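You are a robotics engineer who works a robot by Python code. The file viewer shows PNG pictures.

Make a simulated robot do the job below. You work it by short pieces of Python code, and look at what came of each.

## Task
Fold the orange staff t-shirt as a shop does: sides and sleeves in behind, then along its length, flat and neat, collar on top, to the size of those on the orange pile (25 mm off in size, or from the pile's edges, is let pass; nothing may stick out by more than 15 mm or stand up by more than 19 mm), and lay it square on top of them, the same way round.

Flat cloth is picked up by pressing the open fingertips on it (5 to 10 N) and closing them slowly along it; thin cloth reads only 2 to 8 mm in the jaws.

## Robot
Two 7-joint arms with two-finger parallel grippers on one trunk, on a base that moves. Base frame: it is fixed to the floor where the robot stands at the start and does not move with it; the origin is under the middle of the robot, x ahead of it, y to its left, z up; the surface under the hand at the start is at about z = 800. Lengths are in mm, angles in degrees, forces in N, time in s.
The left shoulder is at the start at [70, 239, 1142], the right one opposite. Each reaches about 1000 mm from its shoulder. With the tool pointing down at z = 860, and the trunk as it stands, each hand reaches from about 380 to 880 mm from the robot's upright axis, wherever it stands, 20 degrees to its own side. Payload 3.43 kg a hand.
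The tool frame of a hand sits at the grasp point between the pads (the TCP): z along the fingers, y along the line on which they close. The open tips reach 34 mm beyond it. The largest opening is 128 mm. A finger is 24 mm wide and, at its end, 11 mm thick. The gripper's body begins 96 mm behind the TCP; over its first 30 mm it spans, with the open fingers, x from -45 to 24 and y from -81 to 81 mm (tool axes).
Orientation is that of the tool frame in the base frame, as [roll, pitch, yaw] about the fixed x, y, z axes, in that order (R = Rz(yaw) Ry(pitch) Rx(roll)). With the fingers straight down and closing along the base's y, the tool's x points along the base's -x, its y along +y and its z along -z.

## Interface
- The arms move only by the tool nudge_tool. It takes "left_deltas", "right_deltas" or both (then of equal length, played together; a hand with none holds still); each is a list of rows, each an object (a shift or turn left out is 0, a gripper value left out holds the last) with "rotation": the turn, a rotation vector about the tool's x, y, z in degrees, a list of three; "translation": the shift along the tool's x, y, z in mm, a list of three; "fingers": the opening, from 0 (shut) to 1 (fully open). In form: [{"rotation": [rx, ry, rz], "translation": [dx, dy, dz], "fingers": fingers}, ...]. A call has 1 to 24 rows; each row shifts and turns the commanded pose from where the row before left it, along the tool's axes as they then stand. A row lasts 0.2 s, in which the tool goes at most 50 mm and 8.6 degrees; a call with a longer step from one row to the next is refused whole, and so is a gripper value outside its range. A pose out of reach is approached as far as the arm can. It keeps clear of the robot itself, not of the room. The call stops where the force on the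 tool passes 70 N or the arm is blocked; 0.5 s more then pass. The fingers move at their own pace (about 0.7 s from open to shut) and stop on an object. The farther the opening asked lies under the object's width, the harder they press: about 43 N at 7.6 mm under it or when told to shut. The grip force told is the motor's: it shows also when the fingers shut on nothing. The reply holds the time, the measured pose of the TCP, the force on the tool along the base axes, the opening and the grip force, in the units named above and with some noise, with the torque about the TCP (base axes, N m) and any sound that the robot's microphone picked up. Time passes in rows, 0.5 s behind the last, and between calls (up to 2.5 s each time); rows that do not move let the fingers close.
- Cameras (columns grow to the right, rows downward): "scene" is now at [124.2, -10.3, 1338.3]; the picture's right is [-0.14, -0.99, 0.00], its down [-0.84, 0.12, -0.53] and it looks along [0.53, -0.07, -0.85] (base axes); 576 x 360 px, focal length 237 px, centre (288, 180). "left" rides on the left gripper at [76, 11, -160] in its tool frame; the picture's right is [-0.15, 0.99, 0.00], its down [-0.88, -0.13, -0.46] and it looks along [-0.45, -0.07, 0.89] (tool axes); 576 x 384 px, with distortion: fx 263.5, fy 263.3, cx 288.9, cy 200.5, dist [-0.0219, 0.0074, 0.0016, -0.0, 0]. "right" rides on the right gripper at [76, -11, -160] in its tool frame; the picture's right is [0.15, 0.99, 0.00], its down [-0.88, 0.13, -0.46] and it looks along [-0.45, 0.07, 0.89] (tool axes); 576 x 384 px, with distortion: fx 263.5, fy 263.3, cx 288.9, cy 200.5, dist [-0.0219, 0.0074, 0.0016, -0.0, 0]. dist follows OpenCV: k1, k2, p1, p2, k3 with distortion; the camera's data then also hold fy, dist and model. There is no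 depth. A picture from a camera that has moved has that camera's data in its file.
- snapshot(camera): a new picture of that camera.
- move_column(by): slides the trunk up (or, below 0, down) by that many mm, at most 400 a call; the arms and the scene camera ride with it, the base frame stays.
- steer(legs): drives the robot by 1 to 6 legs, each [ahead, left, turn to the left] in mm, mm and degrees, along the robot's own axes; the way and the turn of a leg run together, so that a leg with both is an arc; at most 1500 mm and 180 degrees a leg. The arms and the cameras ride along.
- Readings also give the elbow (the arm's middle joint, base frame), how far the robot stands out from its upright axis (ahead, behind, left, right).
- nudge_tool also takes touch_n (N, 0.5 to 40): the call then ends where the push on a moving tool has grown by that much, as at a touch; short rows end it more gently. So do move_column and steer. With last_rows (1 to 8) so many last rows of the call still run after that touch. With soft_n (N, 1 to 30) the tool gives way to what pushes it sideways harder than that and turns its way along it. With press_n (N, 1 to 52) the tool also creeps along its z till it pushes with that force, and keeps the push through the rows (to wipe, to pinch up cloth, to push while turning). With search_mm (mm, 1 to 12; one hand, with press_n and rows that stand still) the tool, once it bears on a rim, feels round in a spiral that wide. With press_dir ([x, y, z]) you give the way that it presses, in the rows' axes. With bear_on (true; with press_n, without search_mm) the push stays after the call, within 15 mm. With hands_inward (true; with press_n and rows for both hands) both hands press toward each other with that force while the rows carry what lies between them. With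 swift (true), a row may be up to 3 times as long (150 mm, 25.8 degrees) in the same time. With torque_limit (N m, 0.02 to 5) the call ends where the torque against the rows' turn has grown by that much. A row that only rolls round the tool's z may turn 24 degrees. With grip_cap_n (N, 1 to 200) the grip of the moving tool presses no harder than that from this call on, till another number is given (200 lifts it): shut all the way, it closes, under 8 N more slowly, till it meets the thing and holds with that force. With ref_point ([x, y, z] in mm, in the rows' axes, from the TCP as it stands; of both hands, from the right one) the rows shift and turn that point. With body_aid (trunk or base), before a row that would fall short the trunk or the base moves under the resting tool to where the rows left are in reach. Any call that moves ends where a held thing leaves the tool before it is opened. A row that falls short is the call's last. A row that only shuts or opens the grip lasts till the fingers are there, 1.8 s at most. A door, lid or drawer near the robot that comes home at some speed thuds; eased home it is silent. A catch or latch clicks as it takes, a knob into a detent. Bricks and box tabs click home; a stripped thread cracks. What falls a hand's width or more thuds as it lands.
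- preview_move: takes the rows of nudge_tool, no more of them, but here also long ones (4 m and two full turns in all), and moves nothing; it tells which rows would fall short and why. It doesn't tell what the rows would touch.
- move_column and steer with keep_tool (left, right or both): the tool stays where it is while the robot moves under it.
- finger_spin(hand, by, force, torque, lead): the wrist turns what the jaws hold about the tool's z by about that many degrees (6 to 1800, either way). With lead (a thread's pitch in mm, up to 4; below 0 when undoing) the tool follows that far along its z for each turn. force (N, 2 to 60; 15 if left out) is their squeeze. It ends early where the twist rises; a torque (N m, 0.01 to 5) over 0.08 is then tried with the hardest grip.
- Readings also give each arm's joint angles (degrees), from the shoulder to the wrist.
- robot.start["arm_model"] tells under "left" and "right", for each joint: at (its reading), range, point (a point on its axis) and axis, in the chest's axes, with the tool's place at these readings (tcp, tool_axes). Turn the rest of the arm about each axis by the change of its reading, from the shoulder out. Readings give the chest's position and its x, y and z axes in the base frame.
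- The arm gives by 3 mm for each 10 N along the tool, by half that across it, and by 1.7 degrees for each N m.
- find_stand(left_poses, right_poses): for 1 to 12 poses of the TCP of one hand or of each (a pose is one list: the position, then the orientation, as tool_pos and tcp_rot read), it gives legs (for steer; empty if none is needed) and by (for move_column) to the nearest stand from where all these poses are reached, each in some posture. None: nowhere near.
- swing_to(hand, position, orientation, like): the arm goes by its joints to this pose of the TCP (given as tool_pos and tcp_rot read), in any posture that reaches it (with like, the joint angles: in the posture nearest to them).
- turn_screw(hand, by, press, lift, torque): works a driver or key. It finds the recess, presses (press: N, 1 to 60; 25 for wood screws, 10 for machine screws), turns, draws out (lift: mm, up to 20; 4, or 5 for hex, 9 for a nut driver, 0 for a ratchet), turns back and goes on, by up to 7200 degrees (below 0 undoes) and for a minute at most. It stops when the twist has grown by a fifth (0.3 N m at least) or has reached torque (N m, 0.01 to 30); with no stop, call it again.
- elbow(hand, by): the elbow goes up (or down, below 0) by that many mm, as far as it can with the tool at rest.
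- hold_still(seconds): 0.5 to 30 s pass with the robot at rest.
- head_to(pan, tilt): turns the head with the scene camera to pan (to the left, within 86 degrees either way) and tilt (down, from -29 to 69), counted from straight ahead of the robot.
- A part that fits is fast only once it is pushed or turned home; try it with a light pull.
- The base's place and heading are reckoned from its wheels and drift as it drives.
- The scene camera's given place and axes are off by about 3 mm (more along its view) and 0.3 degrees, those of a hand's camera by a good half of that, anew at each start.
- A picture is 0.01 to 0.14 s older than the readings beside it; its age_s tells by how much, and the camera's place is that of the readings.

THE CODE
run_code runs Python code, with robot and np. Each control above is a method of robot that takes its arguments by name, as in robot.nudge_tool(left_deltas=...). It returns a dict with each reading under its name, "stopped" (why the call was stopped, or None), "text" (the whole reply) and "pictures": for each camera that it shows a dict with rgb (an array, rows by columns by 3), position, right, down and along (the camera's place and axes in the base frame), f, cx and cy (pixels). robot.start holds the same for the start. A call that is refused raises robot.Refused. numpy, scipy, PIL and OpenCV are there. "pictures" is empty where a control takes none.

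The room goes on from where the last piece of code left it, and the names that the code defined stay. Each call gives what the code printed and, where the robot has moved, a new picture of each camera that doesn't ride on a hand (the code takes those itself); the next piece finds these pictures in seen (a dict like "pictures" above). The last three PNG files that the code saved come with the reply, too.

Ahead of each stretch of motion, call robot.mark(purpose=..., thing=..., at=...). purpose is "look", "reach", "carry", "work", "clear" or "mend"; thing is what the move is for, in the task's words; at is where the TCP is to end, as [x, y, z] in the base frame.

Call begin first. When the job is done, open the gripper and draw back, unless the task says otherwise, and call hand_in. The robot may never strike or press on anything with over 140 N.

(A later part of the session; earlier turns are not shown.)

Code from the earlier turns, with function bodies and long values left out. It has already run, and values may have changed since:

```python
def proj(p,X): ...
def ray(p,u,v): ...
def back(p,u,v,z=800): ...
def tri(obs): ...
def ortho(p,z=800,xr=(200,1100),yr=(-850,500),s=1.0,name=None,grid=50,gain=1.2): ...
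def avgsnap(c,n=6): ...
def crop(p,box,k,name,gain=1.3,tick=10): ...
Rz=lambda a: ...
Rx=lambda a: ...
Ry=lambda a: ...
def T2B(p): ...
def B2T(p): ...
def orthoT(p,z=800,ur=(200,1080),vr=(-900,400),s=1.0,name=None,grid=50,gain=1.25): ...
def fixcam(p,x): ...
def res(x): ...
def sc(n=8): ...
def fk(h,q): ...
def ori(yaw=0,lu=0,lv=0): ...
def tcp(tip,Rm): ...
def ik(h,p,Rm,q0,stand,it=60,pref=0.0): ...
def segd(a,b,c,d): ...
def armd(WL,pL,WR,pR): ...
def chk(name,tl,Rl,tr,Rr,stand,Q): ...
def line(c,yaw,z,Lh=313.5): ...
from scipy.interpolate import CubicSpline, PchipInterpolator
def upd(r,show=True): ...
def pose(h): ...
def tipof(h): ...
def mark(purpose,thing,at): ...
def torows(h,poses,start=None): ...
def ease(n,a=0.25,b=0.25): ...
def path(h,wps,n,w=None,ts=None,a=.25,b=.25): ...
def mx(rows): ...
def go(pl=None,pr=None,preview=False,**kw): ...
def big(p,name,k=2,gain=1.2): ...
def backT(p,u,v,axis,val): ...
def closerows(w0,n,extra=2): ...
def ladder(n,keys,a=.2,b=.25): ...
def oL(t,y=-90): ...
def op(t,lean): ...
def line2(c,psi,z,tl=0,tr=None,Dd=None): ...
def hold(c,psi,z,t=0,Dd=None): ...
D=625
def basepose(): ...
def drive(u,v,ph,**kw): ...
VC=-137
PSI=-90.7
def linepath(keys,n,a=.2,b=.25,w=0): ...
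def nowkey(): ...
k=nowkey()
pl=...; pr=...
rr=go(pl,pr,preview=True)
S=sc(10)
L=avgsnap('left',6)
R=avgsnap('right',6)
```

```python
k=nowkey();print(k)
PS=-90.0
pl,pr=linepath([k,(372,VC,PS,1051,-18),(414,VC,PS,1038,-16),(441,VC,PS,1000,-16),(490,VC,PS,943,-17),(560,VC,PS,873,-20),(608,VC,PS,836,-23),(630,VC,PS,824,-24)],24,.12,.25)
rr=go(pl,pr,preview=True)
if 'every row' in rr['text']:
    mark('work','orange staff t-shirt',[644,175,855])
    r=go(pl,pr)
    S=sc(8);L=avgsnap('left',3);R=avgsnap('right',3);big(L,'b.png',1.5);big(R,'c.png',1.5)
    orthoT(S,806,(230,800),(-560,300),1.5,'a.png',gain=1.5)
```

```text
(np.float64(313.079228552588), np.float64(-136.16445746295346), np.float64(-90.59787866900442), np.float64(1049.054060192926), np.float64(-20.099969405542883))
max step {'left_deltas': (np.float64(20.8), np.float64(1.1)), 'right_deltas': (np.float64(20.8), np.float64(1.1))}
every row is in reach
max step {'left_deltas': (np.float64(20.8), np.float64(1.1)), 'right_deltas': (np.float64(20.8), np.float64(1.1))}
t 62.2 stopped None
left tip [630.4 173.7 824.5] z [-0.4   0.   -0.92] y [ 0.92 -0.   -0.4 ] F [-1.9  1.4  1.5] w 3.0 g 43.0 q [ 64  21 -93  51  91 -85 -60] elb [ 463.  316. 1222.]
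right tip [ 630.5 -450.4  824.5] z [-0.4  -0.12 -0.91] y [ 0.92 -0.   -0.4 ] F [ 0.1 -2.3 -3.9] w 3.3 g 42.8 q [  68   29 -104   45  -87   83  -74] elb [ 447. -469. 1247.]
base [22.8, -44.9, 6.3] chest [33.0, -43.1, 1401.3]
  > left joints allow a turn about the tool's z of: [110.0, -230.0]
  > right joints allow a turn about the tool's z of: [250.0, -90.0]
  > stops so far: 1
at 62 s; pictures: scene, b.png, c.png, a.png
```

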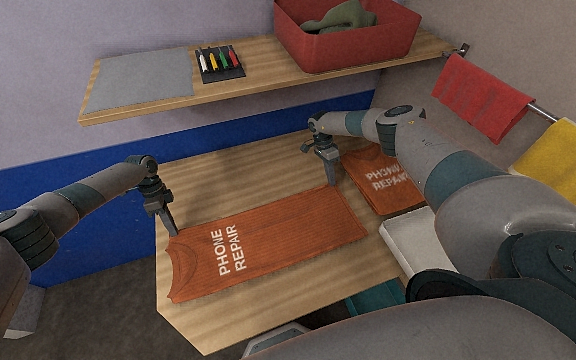

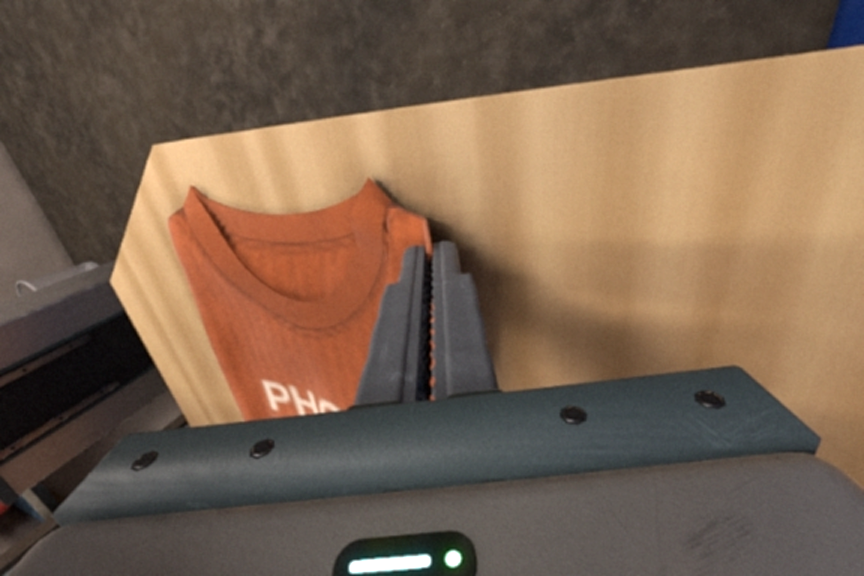

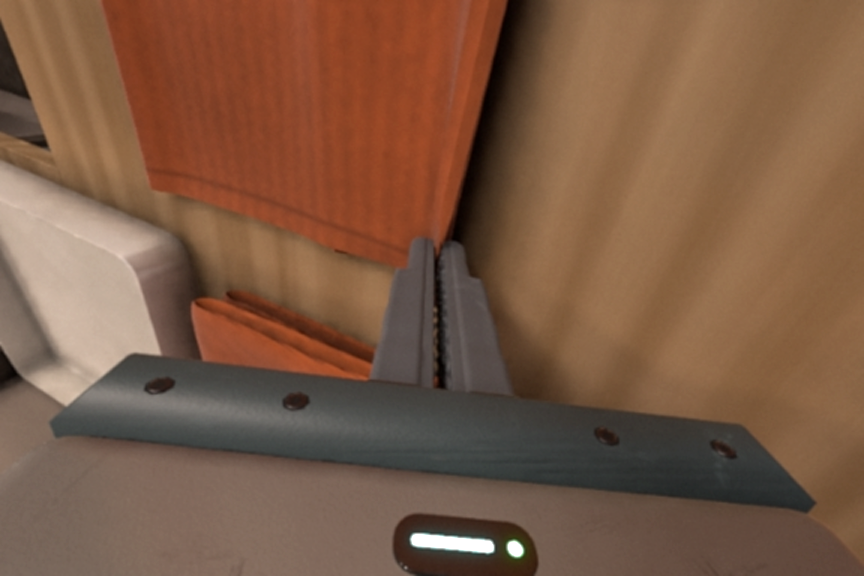

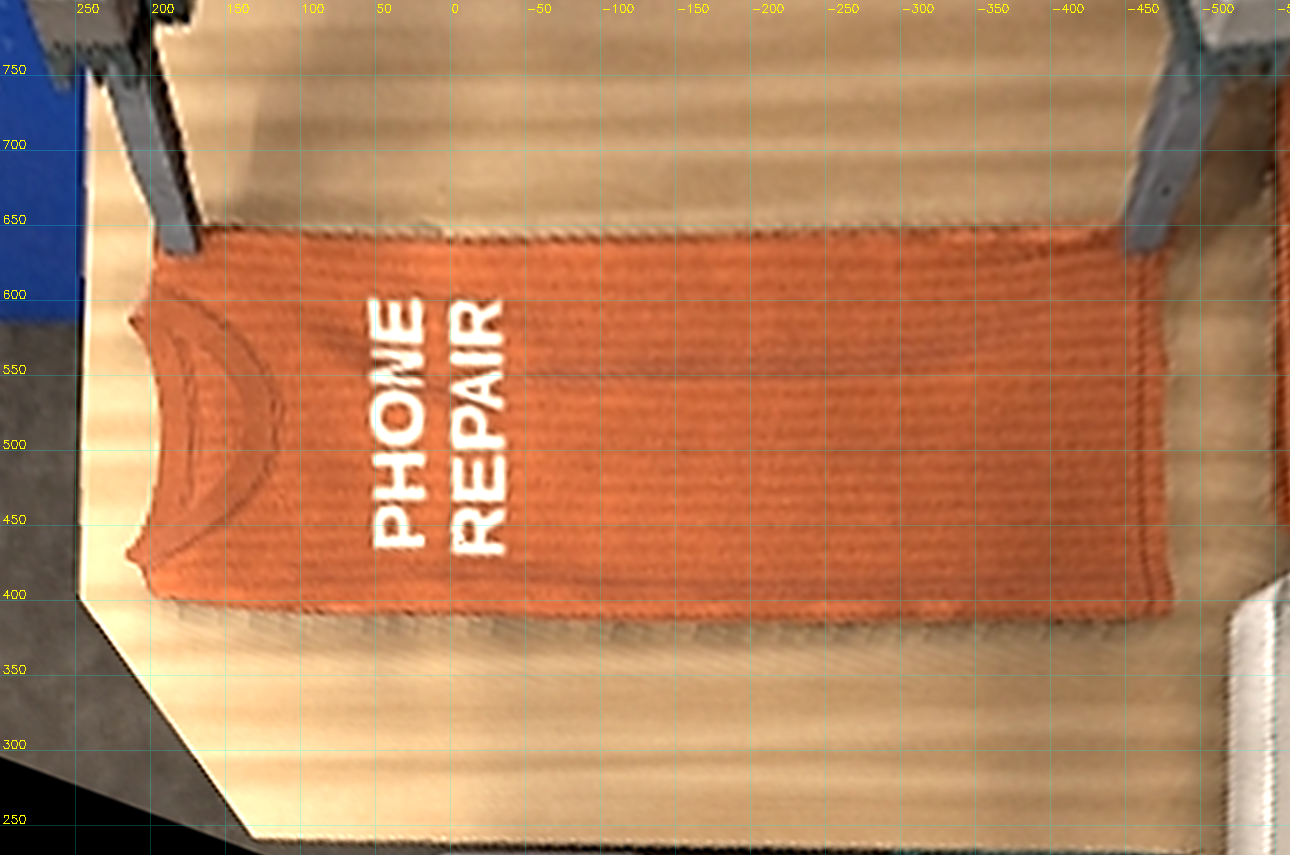

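```python
mark('work','orange staff t-shirt',[668,174,844])
pl=path('left',[([655,174,813],hold((0,0),-89,0,-28)[0][1])],5,w=0,a=.3,b=.4)
pr=path('right',[([644,-450.5,813],hold((0,0),-89,0,-28)[1][1])],5,w=0,a=.3,b=.4)
rr=go(pl,pr,preview=True)
if 'every row' in rr['text']:
    r=go(pl,pr)
    S=sc(10);L=avgsnap('left',3);R=avgsnap('right',3);big(L,'b.png',1.5);big(R,'c.png',1.5)
    orthoT(S,806,(230,800),(-560,300),1.5,'a.png',gain=1.5)
```

```text
max step {'left_deltas': (np.float64(7.9), np.float64(1.2)), 'right_deltas': (np.float64(5.3), np.float64(1.2))}
left hand would fall short: row 5 (row 5: the arm is stretched; short by 4.0 mm and 0.0 degrees; the last pose is in reach with the trunk moved by -50.0 mm; with body_aid the robot looks for a place from which the rows are in reach)
at 62 s; pictures: scene
```

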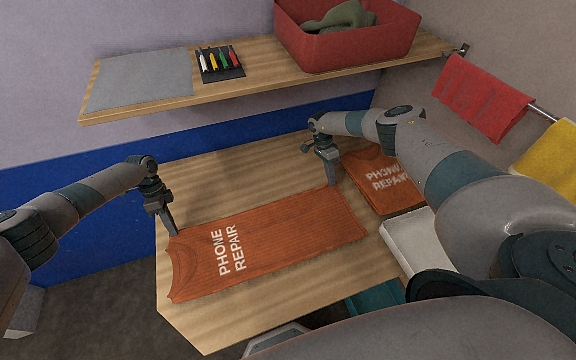

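```python
r=upd(robot.move_column(by=-200,keep_tool='both'))
pl=path('left',[([655,174,813],hold((0,0),-89,0,-28)[0][1])],5,w=0,a=.3,b=.4)
pr=path('right',[([644,-450.5,813],hold((0,0),-89,0,-28)[1][1])],5,w=0,a=.3,b=.4)
rr=go(pl,pr,preview=True)
if 'every row' in rr['text']:
    r=go(pl,pr)
    S=sc(10);L=avgsnap('left',3);R=avgsnap('right',3);big(L,'b.png',1.5);big(R,'c.png',1.5)
    orthoT(S,806,(230,800),(-560,300),1.5,'a.png',gain=1.5)
```

```text
t 65.7 stopped None
left tip [631.4 174.1 825.7] z [-0.41 -0.   -0.91] y [ 0.91 -0.   -0.41] F [-1.1  0.4  1. ] w 3.0 g 43.0 q [ 79  30 -91  73  99 -99 -47] elb [ 472.  380. 1131.]
right tip [ 630.3 -450.4  825.7] z [-0.4  -0.12 -0.91] y [ 0.91 -0.   -0.41] F [-0.4 -2.6 -4.2] w 3.3 g 43.2 q [  86   40 -104   69  -82   98  -64] elb [ 435. -541. 1169.]
base [22.8, -44.9, 6.3] chest [32.1, -43.2, 1202.7]
  > stops so far: 1
max step {'left_deltas': (np.float64(7.7), np.float64(1.1)), 'right_deltas': (np.float64(5.5), np.float64(1.1))}
every row is in reach
max step {'left_deltas': (np.float64(7.7), np.float64(1.1)), 'right_deltas': (np.float64(5.5), np.float64(1.1))}
t 67.3 stopped None
left tip [654.3 173.4 812.7] z [-0.46 -0.   -0.89] y [ 0.89  0.01 -0.46] F [-2.1  0.   1.7] w 3.0 g 43.3 q [  78   25  -91   59  100 -102  -53] elb [ 488.  340. 1121.]
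right tip [ 644.  -450.3  812.4] z [-0.46 -0.13 -0.88] y [ 0.89  0.01 -0.46] F [ 0.  -2.6 -3.4] w 3.3 g 43.4 q [  84   35 -104   59  -82  100  -70] elb [ 454. -509. 1155.]
base [22.8, -44.9, 6.3] chest [32.0, -43.2, 1202.7]
  > left joints allow a turn about the tool's z of: [110.0, -230.0]
  > right joints allow a turn about the tool's z of: [240.0, -100.0]
  > stops so far: 1
at 67 s; pictures: scene, b.png, c.png, a.png
```

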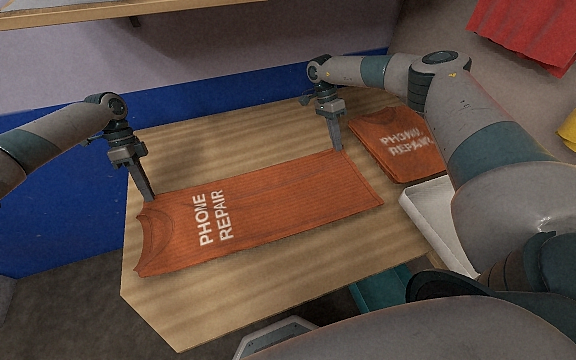

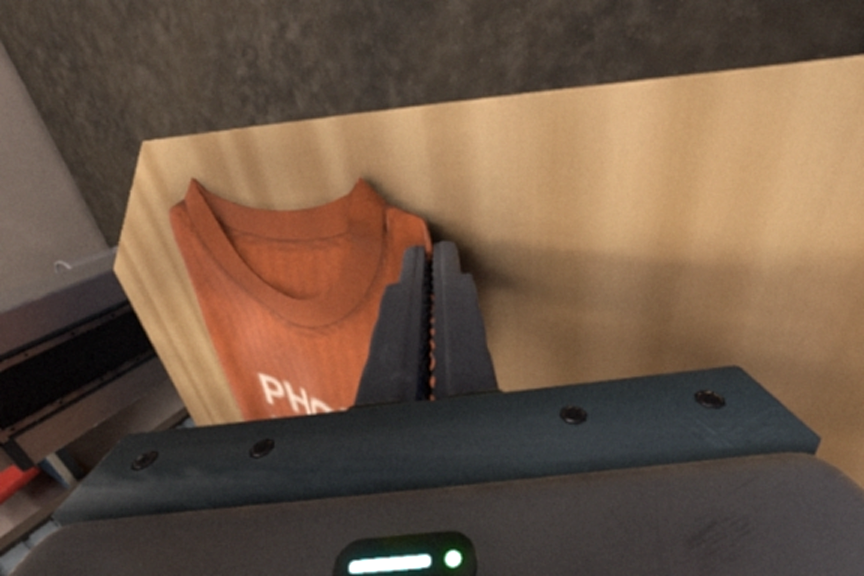

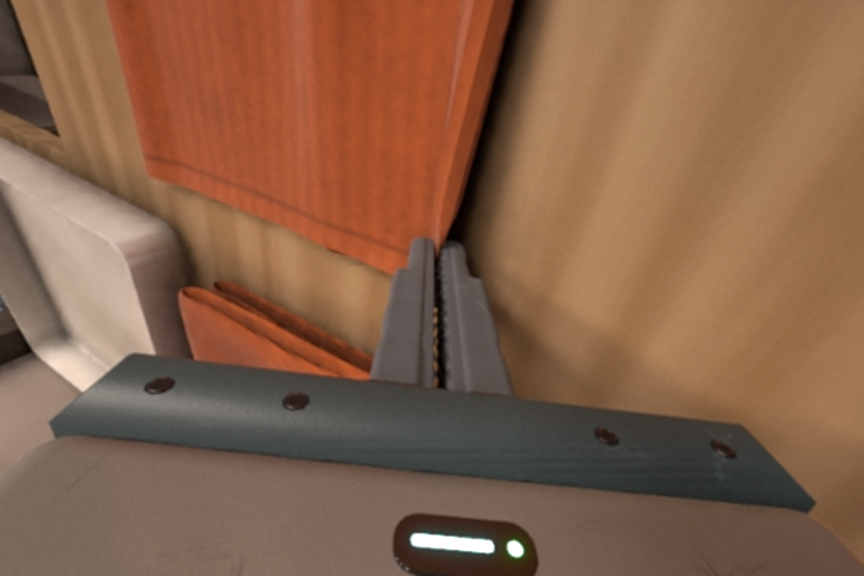

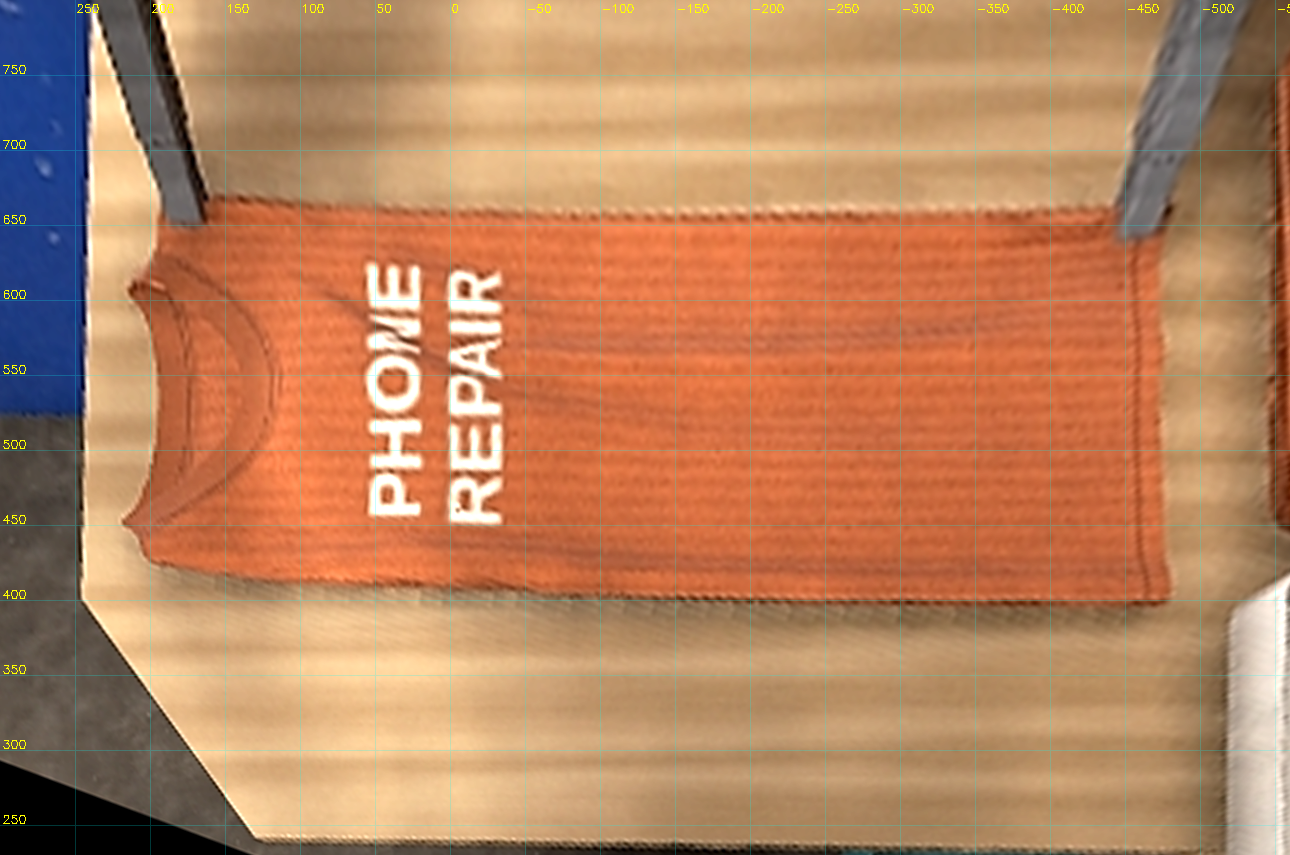

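```python
def twopath(keys,n,a=.2,b=.25,w=0,vc=-138.3):
    "keys rows: (uL,uR,z,tilt)"
    K=np.array(keys,float);d=np.linalg.norm(np.diff(K[:,[0,2]],axis=0),axis=1);ts=np.r_[0,np.cumsum(d)]/d.sum()
    V=PchipInterpolator(ts,K)(np.clip(ease(n,a,b),0,1));pl=[];pr=[]
    for ul,ur,z,t in V:
        ps=-90-np.degrees(np.arcsin((ul-ur)/D))
        A,B=hold(((ul+ur)/2,vc),ps,z,t);pl.append((*A,w));pr.append((*B,w))
    return pl,pr
print(hold((0,0),-92,0)[0][0])
N,F=tipof('left'),tipof('right')
pl,pr=twopath([(N[0],F[0],N[2],-27.5),(625,613,845,-24),(565,550,903,-20),(505,486,968,-17),(462,434,1036,-16)],14,.2,.3)
rr=go(pl,pr,preview=True)
if 'every row' in rr['text']:
    mark('mend','orange staff t-shirt (collar end too narrow)',[471,174,1069])
    r=go(pl,pr)
    S=sc(4);L=avgsnap('left',3);R=avgsnap('right',3);big(L,'b.png',1.5,1.5);big(R,'c.png',1.5,1.5);big(S,'a.png')
```

```text
[ 10.90609272 312.30963344   0.        ]
max step {'left_deltas': (np.float64(26.6), np.float64(2.0)), 'right_deltas': (np.float64(27.3), np.float64(2.1))}
every row is in reach
max step {'left_deltas': (np.float64(26.6), np.float64(2.0)), 'right_deltas': (np.float64(27.3), np.float64(2.1))}
t 70.6 stopped None
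left tip [ 462.1  174.5 1035.3] z [-0.28  0.01 -0.96] y [ 0.96 -0.04 -0.28] F [-1.9  0.9  0.7] w 3.0 g 42.8 q [  95   47  -81  119  115 -104  -16] elb [ 408.  482. 1235.]
right tip [ 434.8 -451.6 1036.5] z [-0.29 -0.11 -0.95] y [ 0.96 -0.04 -0.28] F [-0.7 -2.3 -4.6] w 3.3 g 42.7 q [106  67 -95 120 -70 111 -34] elb [ 280. -668. 1255.]
base [22.8, -44.9, 6.3] chest [30.4, -43.5, 1202.0]
  > left joints allow a turn about the tool's z of: [160.0, -210.0]
  > right joints allow a turn about the tool's z of: [210.0, -140.0]
  > stops so far: 1
at 72 s; pictures: scene, b.png, c.png, a.png
```

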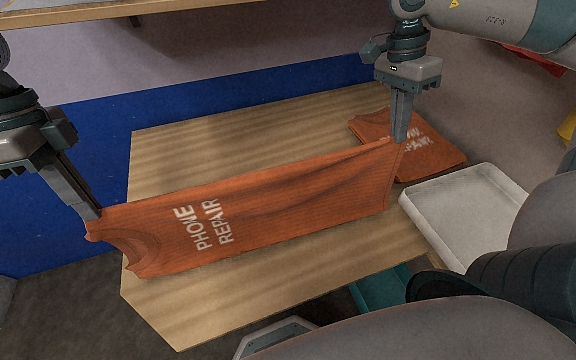

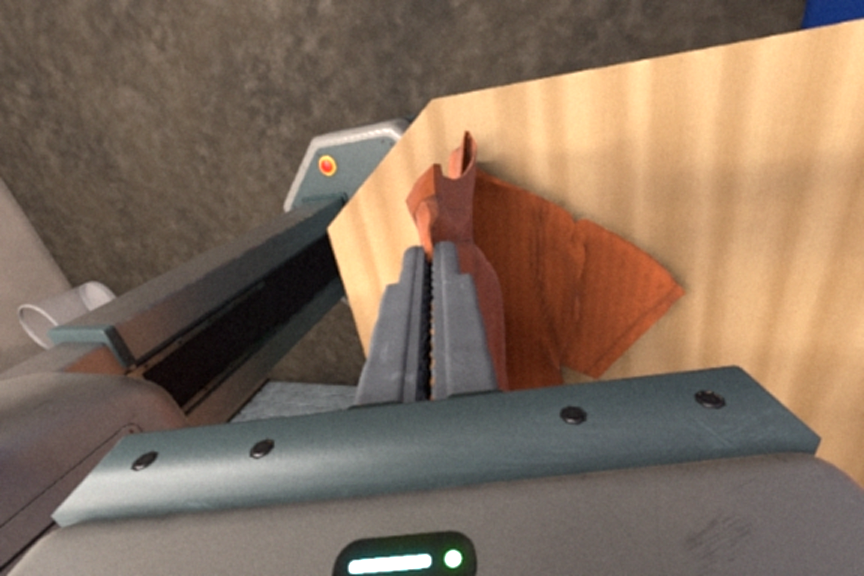

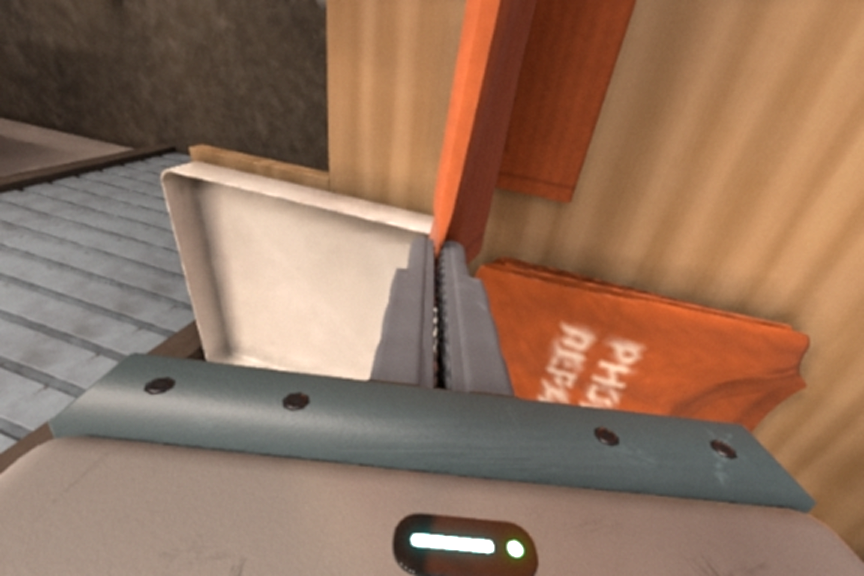

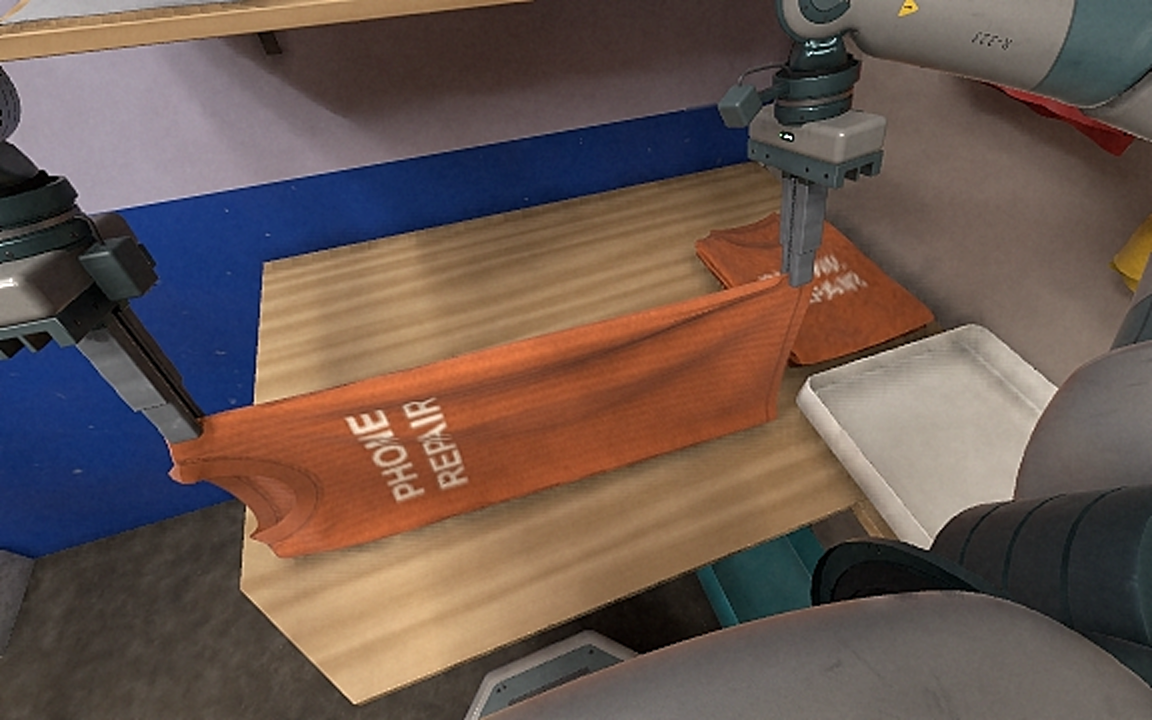

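```python
for nm,a in dict(tip=(682/1.5,291/1.5),low=(600/1.5,378/1.5),armpit=(560/1.5,367/1.5),pleat=(577/1.5,220/1.5)).items(): print(nm,np.round(B2T(back(L,a[0]-.2,a[1]-.2,803))))
for nm,a in dict(corner=(570/1.5,201/1.5),edge=(633/1.5,2/1.5)).items(): print(nm,np.round(B2T(back(R,a[0]-.2,a[1]-.2,803))))
orthoT(L,803,(350,700),(-100,300),2.4,'b.png',grid=25,gain=1.6)
```

```text
tip [638.  30. 803.]
low [559. -86. 803.]
armpit [512. -71. 803.]
pleat [537. 116. 803.]
corner [ 508. -473.  803.]
edge [ 509. -310.  803.]
at 72 s; pictures: b.png
```

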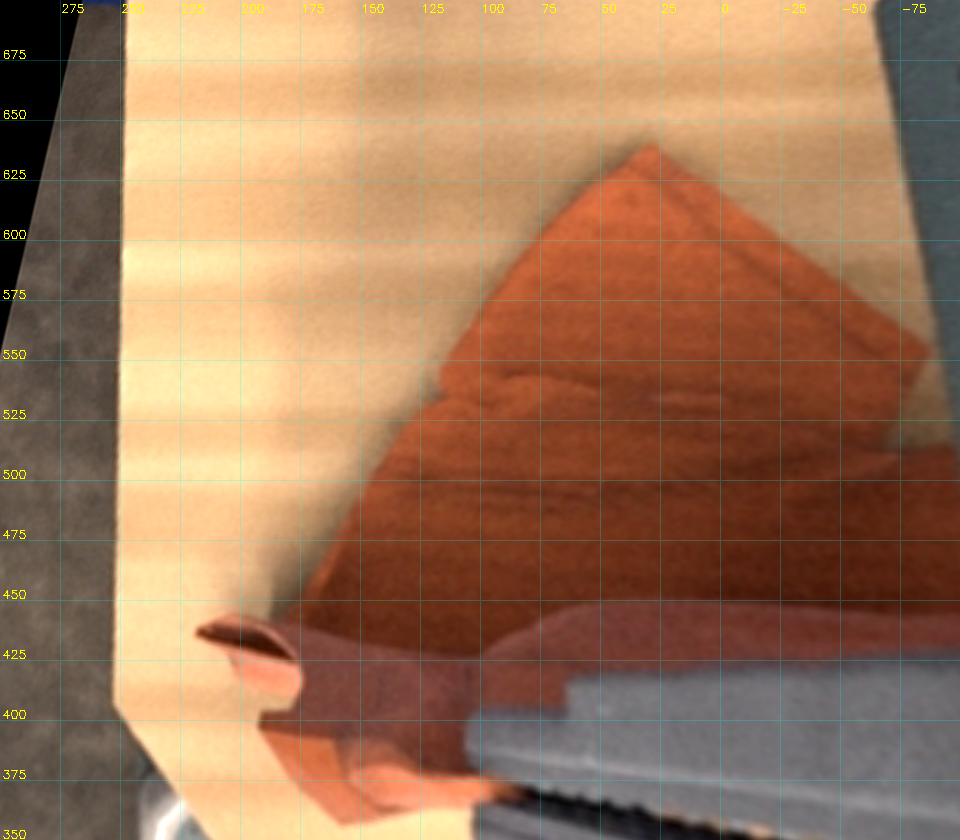

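```python
N,F=tipof('left'),tipof('right')
pl,pr=twopath([(N[0],F[0],N[2],-16),(498,463,1000,-16),(551,516,943,-17),(621,586,873,-20),(665,630,834,-24),(685,650,814,-27)],20,.15,.25)
rr=go(pl,pr,preview=True)
if 'every row' in rr['text']:
    mark('work','orange staff t-shirt',[700,174,844])
    r=go(pl,pr)
    S=sc(10);L=avgsnap('left',3);R=avgsnap('right',3);big(L,'b.png',1.5);big(R,'c.png',1.5)
    orthoT(S,806,(230,800),(-560,300),1.5,'a.png',gain=1.5)
```

```text
max step {'left_deltas': (np.float64(19.1), np.float64(1.4)), 'right_deltas': (np.float64(19.1), np.float64(1.4))}
every row is in reach
max step {'left_deltas': (np.float64(19.1), np.float64(1.4)), 'right_deltas': (np.float64(19.1), np.float64(1.4))}
t 76.4 stopped None
left tip [686.1 173.8 815.4] z [-0.45  0.03 -0.89] y [ 0.89 -0.05 -0.45] F [-2.2  0.1  1.5] w 3.0 g 43.0 q [  80   20  -94   49   99 -102  -63] elb [ 500.  305. 1129.]
right tip [ 650.9 -450.3  814.8] z [-0.45 -0.09 -0.89] y [ 0.89 -0.05 -0.45] F [-0.5 -2.6 -3.5] w 3.3 g 43.1 q [  84   35 -103   56  -81  100  -68] elb [ 454. -509. 1154.]
base [22.8, -44.9, 6.3] chest [32.4, -43.2, 1201.6]
  > left joints allow a turn about the tool's z of: [100.0, -240.0]
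  > right joints allow a turn about the tool's z of: [240.0, -100.0]
  > stops so far: 1
at 76 s; pictures: scene, b.png, c.png, a.png
```

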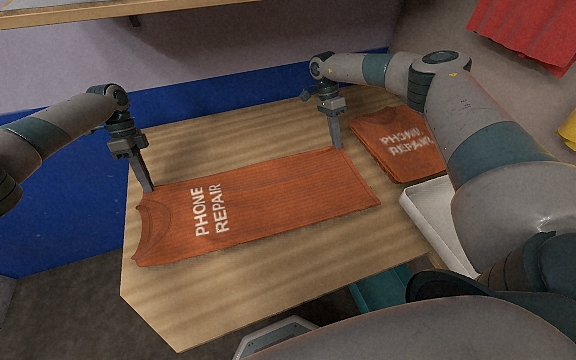

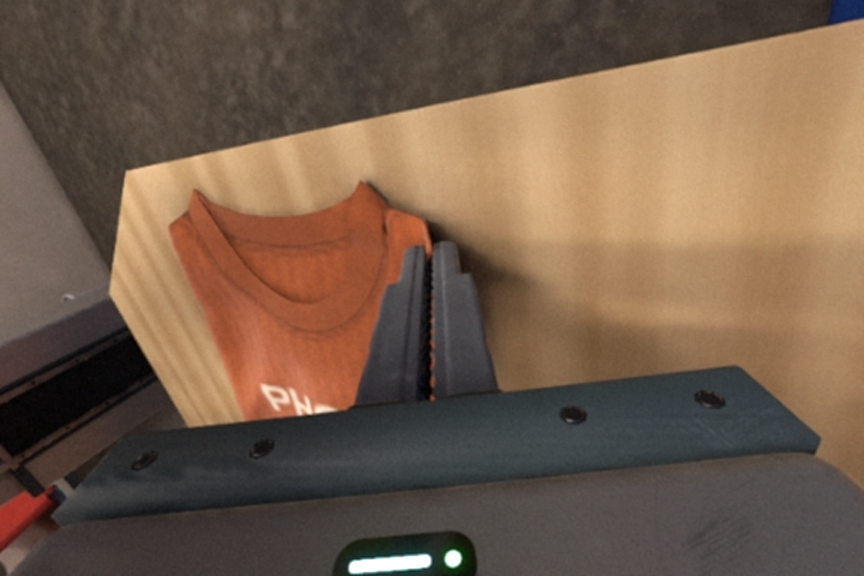

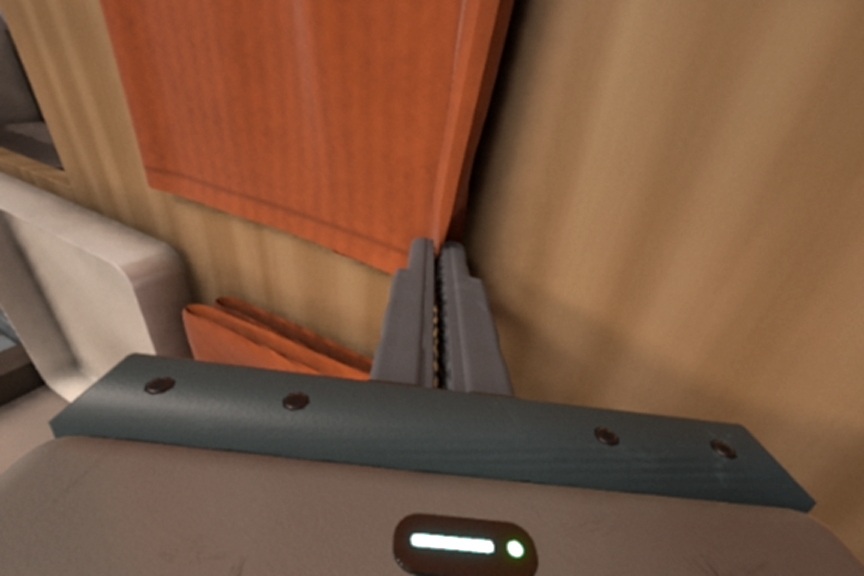

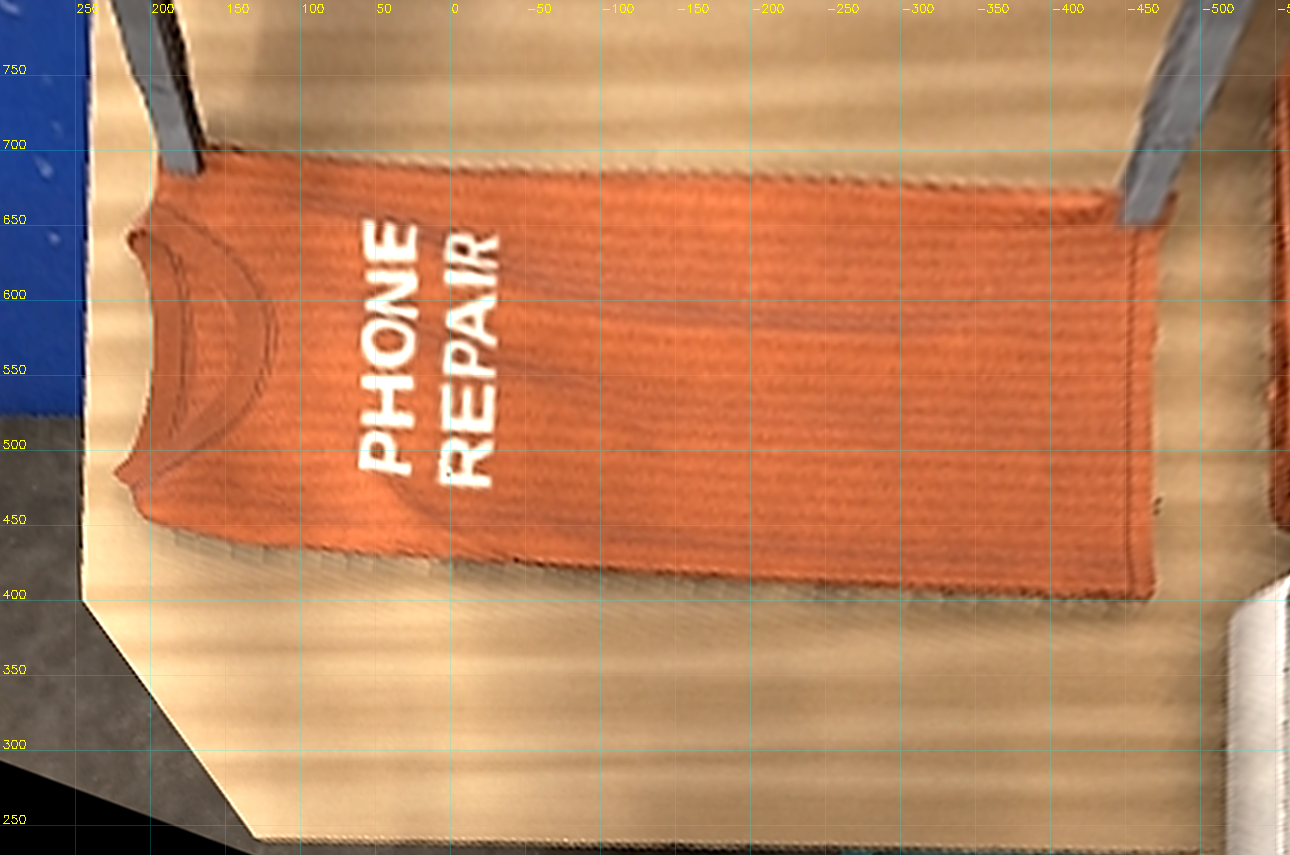

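```python
N,F=tipof('left'),tipof('right');RL,RR=pose('left')[1],pose('right')[1]
mark('clear','orange staff t-shirt',[725,174,915])
A,B=hold((0,0),-93,0,-10)
pl=[(N,RL,22),(N+[1,0,0],RL,22)]+path('left',[(N+[16,-1,9],hold((0,0),-93,0,-24)[0][1]),(N+[32,-2,32],hold((0,0),-93,0,-17)[0][1]),(N+[30,-10,70],A[1])],7,w=22,a=.4,b=.3)
pr=[(F+[2,0,0],RR,22),(F+[5,0,0],RR,22)]+[(p+[5,0,0],Rm,w) for p,Rm,w in path('right',[(F+[16,-1,9],hold((0,0),-93,0,-24)[1][1]),(F+[32,-2,32],hold((0,0),-93,0,-17)[1][1]),(F+[30,10,70],B[1])],7,w=22,a=.4,b=.3)]
rr=go(pl,pr,preview=True)
if 'every row' in rr['text']:
    r=go(pl,pr)
    S=sc(12);L=avgsnap('left',3);R=avgsnap('right',3);big(L,'b.png',1.5);big(R,'c.png',1.5)
    orthoT(S,806,(330,780),(-560,300),1.5,'a.png',gain=1.5)
```

```text
max step {'left_deltas': (np.float64(16.5), np.float64(3.5)), 'right_deltas': (np.float64(17.0), np.float64(3.5))}
every row is in reach
max step {'left_deltas': (np.float64(16.5), np.float64(3.5)), 'right_deltas': (np.float64(17.0), np.float64(3.5))}
t 78.9 stopped None
left tip [716.  163.  885.6] z [-0.18  0.01 -0.98] y [ 0.98 -0.06 -0.18] F [-1.1  2.   1.2] w 22.2 g 0.2 q [ 87  28 -92  69  95 -94 -51] elb [ 487.  361. 1180.]
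right tip [ 686.4 -440.9  884.2] z [-0.18 -0.11 -0.98] y [ 0.98 -0.05 -0.18] F [-0.4 -2.7 -4. ] w 22.2 g 0.1 q [  92   42 -101   74  -87   93  -57] elb [ 427. -552. 1204.]
base [22.8, -44.9, 6.3] chest [32.2, -43.3, 1201.2]
  > left joints allow a turn about the tool's z of: [120.0, -220.0]
  > right joints allow a turn about the tool's z of: [230.0, -110.0]
  > stops so far: 1
at 79 s; pictures: scene, b.png, c.png, a.png
```

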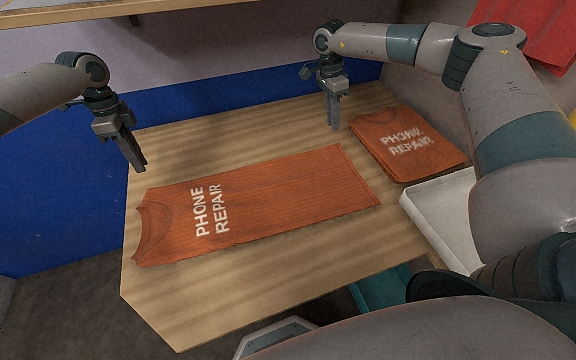

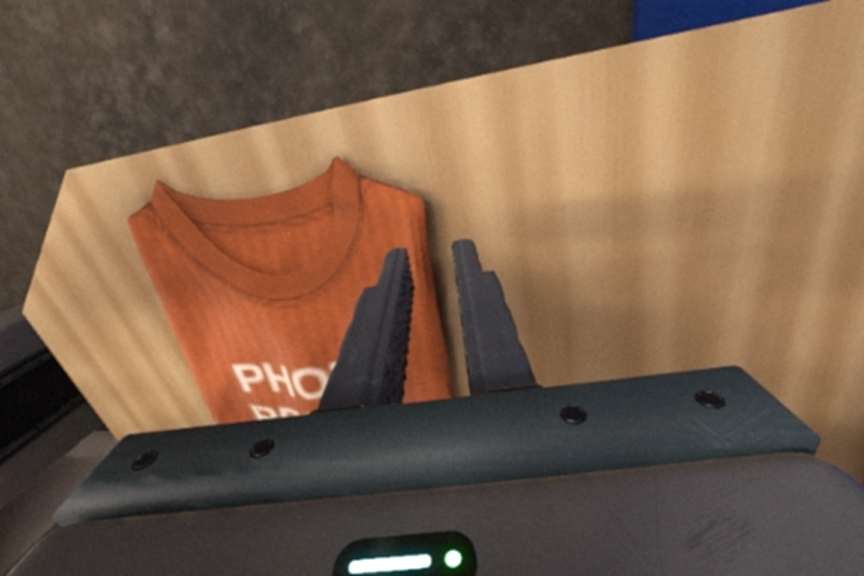

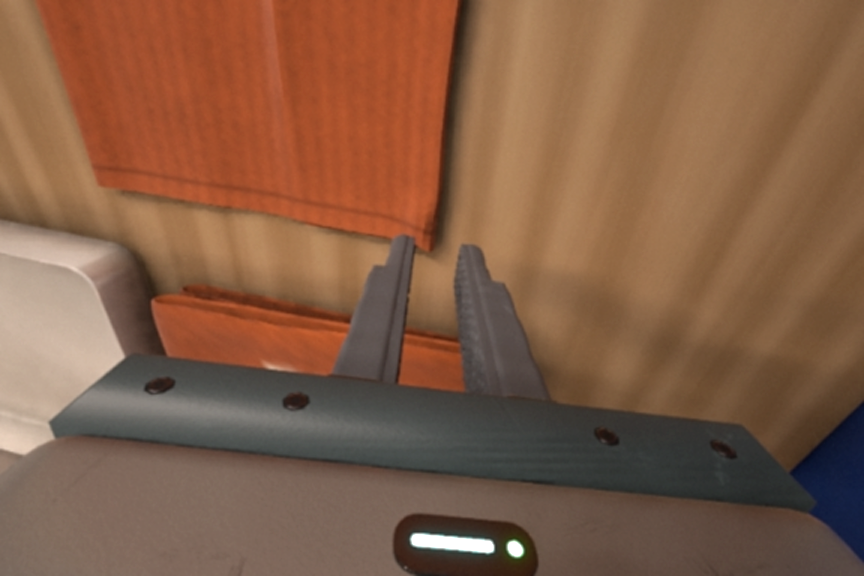

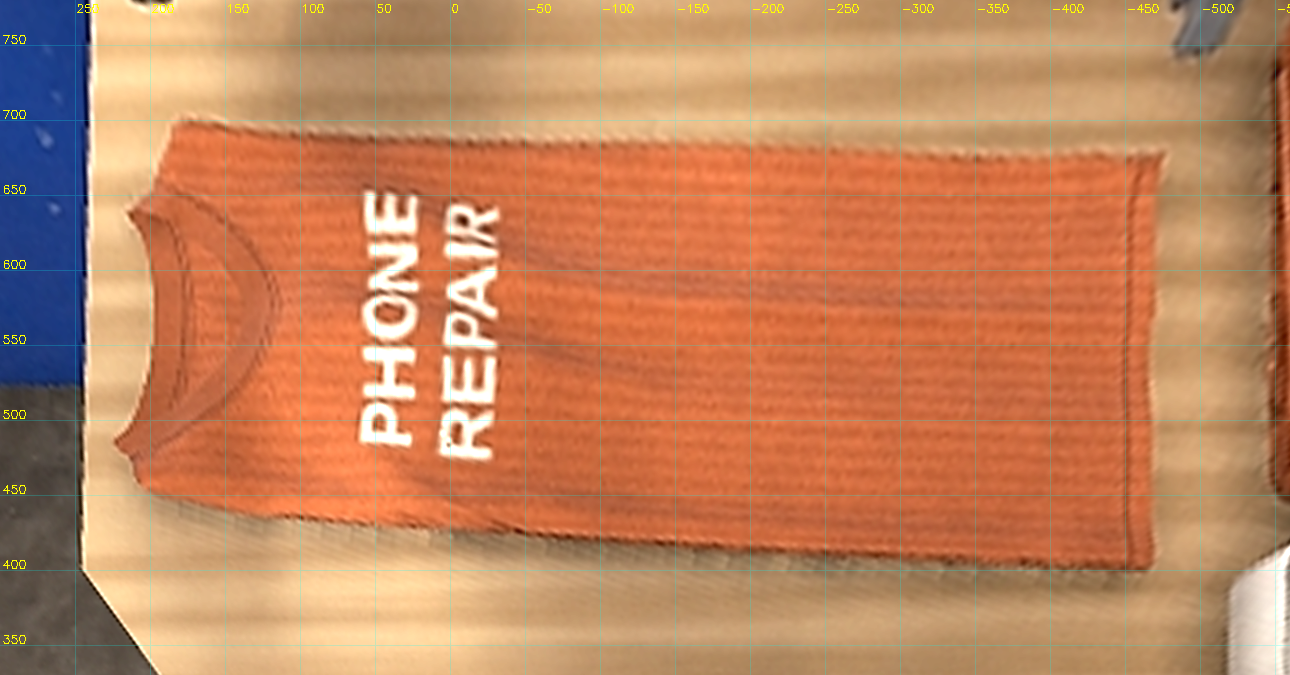

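```python
L=avgsnap('left',8);R=avgsnap('right',8)
orthoT(L,808,(400,750),(-50,270),2.6,'b.png',grid=25,gain=1.4);orthoT(R,808,(360,730),(-530,-250),2.6,'c.png',grid=25,gain=1.4)
crop(S,(120,130,400,280),5,'a.png',gain=1.5)
```

```text
at 79 s; pictures: b.png, c.png, a.png
```

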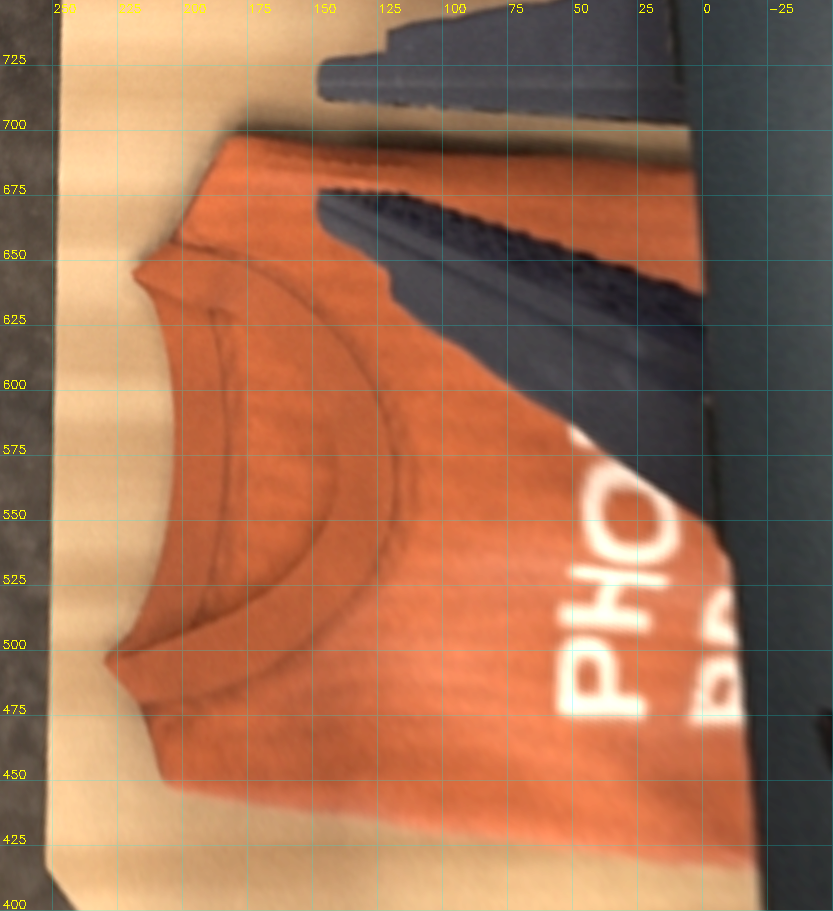

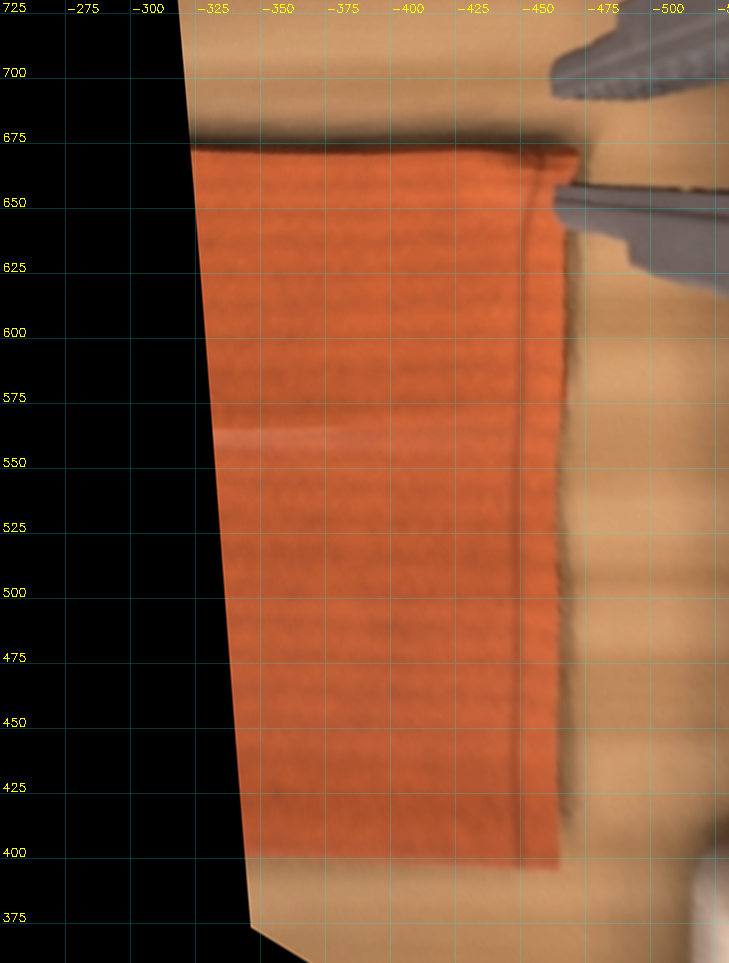

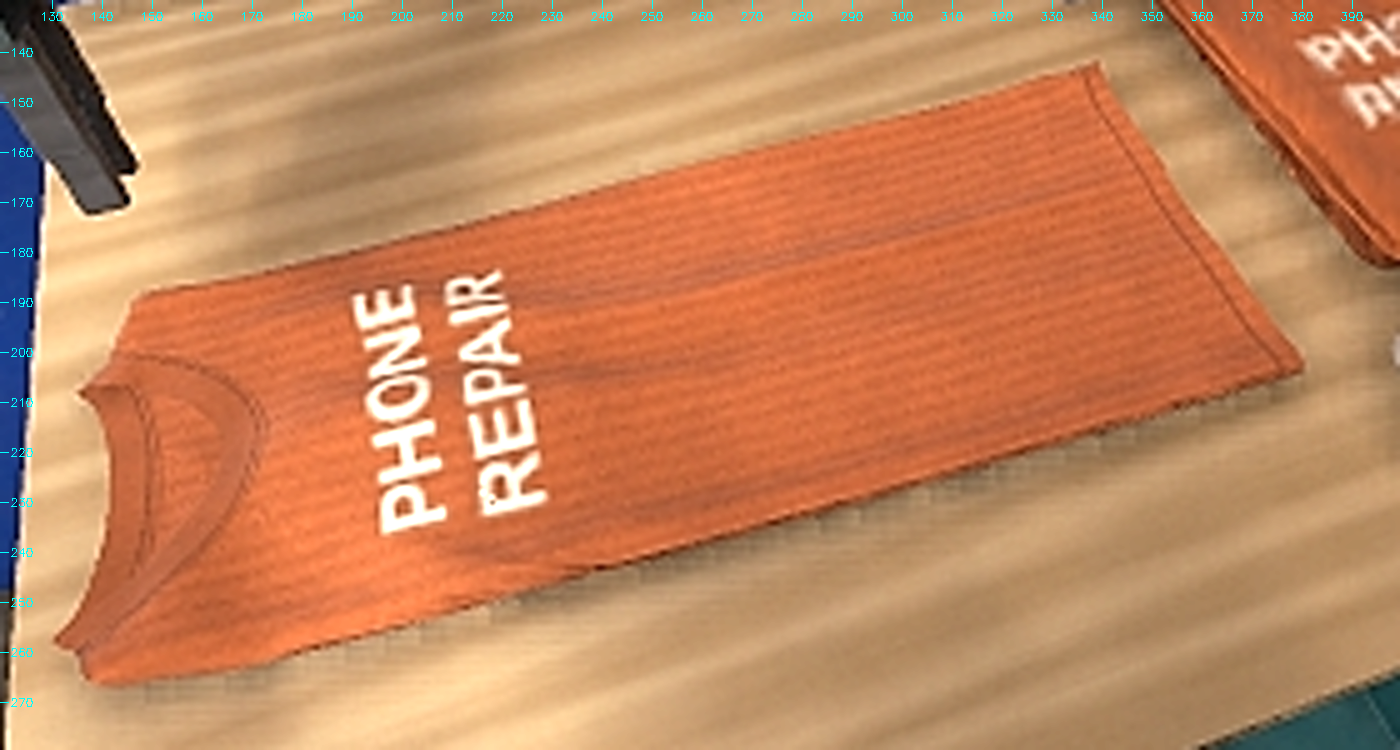

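```python
ax=np.array([0.052,0.9986,0]);px=np.array([0.9986,-0.052,0])
cm=np.array([534,-466,0])+333*ax
PN=cm+px*(-99);PF=cm+px*(81);print(PN,PF)
RN=Rz(-3)@ori(0,17);RF=Rz(-3)@ori(0,10);W1=68
Z=lambda z:np.array([0,0,z])
pl=path('left',[([560,40,890],Rz(-45)@ori(0,8)),(PN+[0,15,865],Rz(-8)@ori(0,16)),(PN+Z(835),RN)],17,w=W1)
pr=path('right',[([665,-290,890],Rz(-48)@ori(0,8)),(PF+[0,-12,865],Rz(-8)@ori(0,10)),(PF+Z(835),RF)],17,w=W1)
rr=go(pl,pr,preview=True)
if 'every row' in rr['text']:
    mark('reach','orange staff t-shirt',PF+Z(845))
    r=go(pl,pr)
    S=sc(4);L=avgsnap('left',3);R=avgsnap('right',3);big(L,'b.png',1.5);big(R,'c.png',1.5);big(S,'a.png')
```

```text
[ 452.4546 -128.3182    0.    ] [ 632.2026 -137.6782    0.    ]
max step {'left_deltas': (np.float64(41.2), np.float64(6.8)), 'right_deltas': (np.float64(26.8), np.float64(6.6))}
every row is in reach
max step {'left_deltas': (np.float64(41.2), np.float64(6.8)), 'right_deltas': (np.float64(26.8), np.float64(6.6))}
t 82.9 stopped None
left tip [ 453.2 -129.3  834.7] z [ 0.29 -0.02 -0.96] y [0.05 1.   0.  ] F [-0.   0.5  0. ] w 68.1 g 0.1 q [ 77   3 -97 122  59 -98 116] elb [ 510.  183. 1101.]
right tip [ 632.9 -137.1  836.6] z [ 0.17 -0.01 -0.99] y [0.06 1.   0.  ] F [-0.6 -0.1  1.3] w 68.1 g 0.0 q [  88   26 -103  105 -106   76  -96] elb [ 486. -450. 1181.]
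base [22.8, -44.9, 6.3] chest [31.3, -43.6, 1200.4]
  > left joints allow a turn about the tool's z of: [310.0, -70.0]
  > right joints allow a turn about the tool's z of: [290.0, -80.0]
  > stops so far: 1
at 83 s; pictures: scene, b.png, c.png, a.png
```

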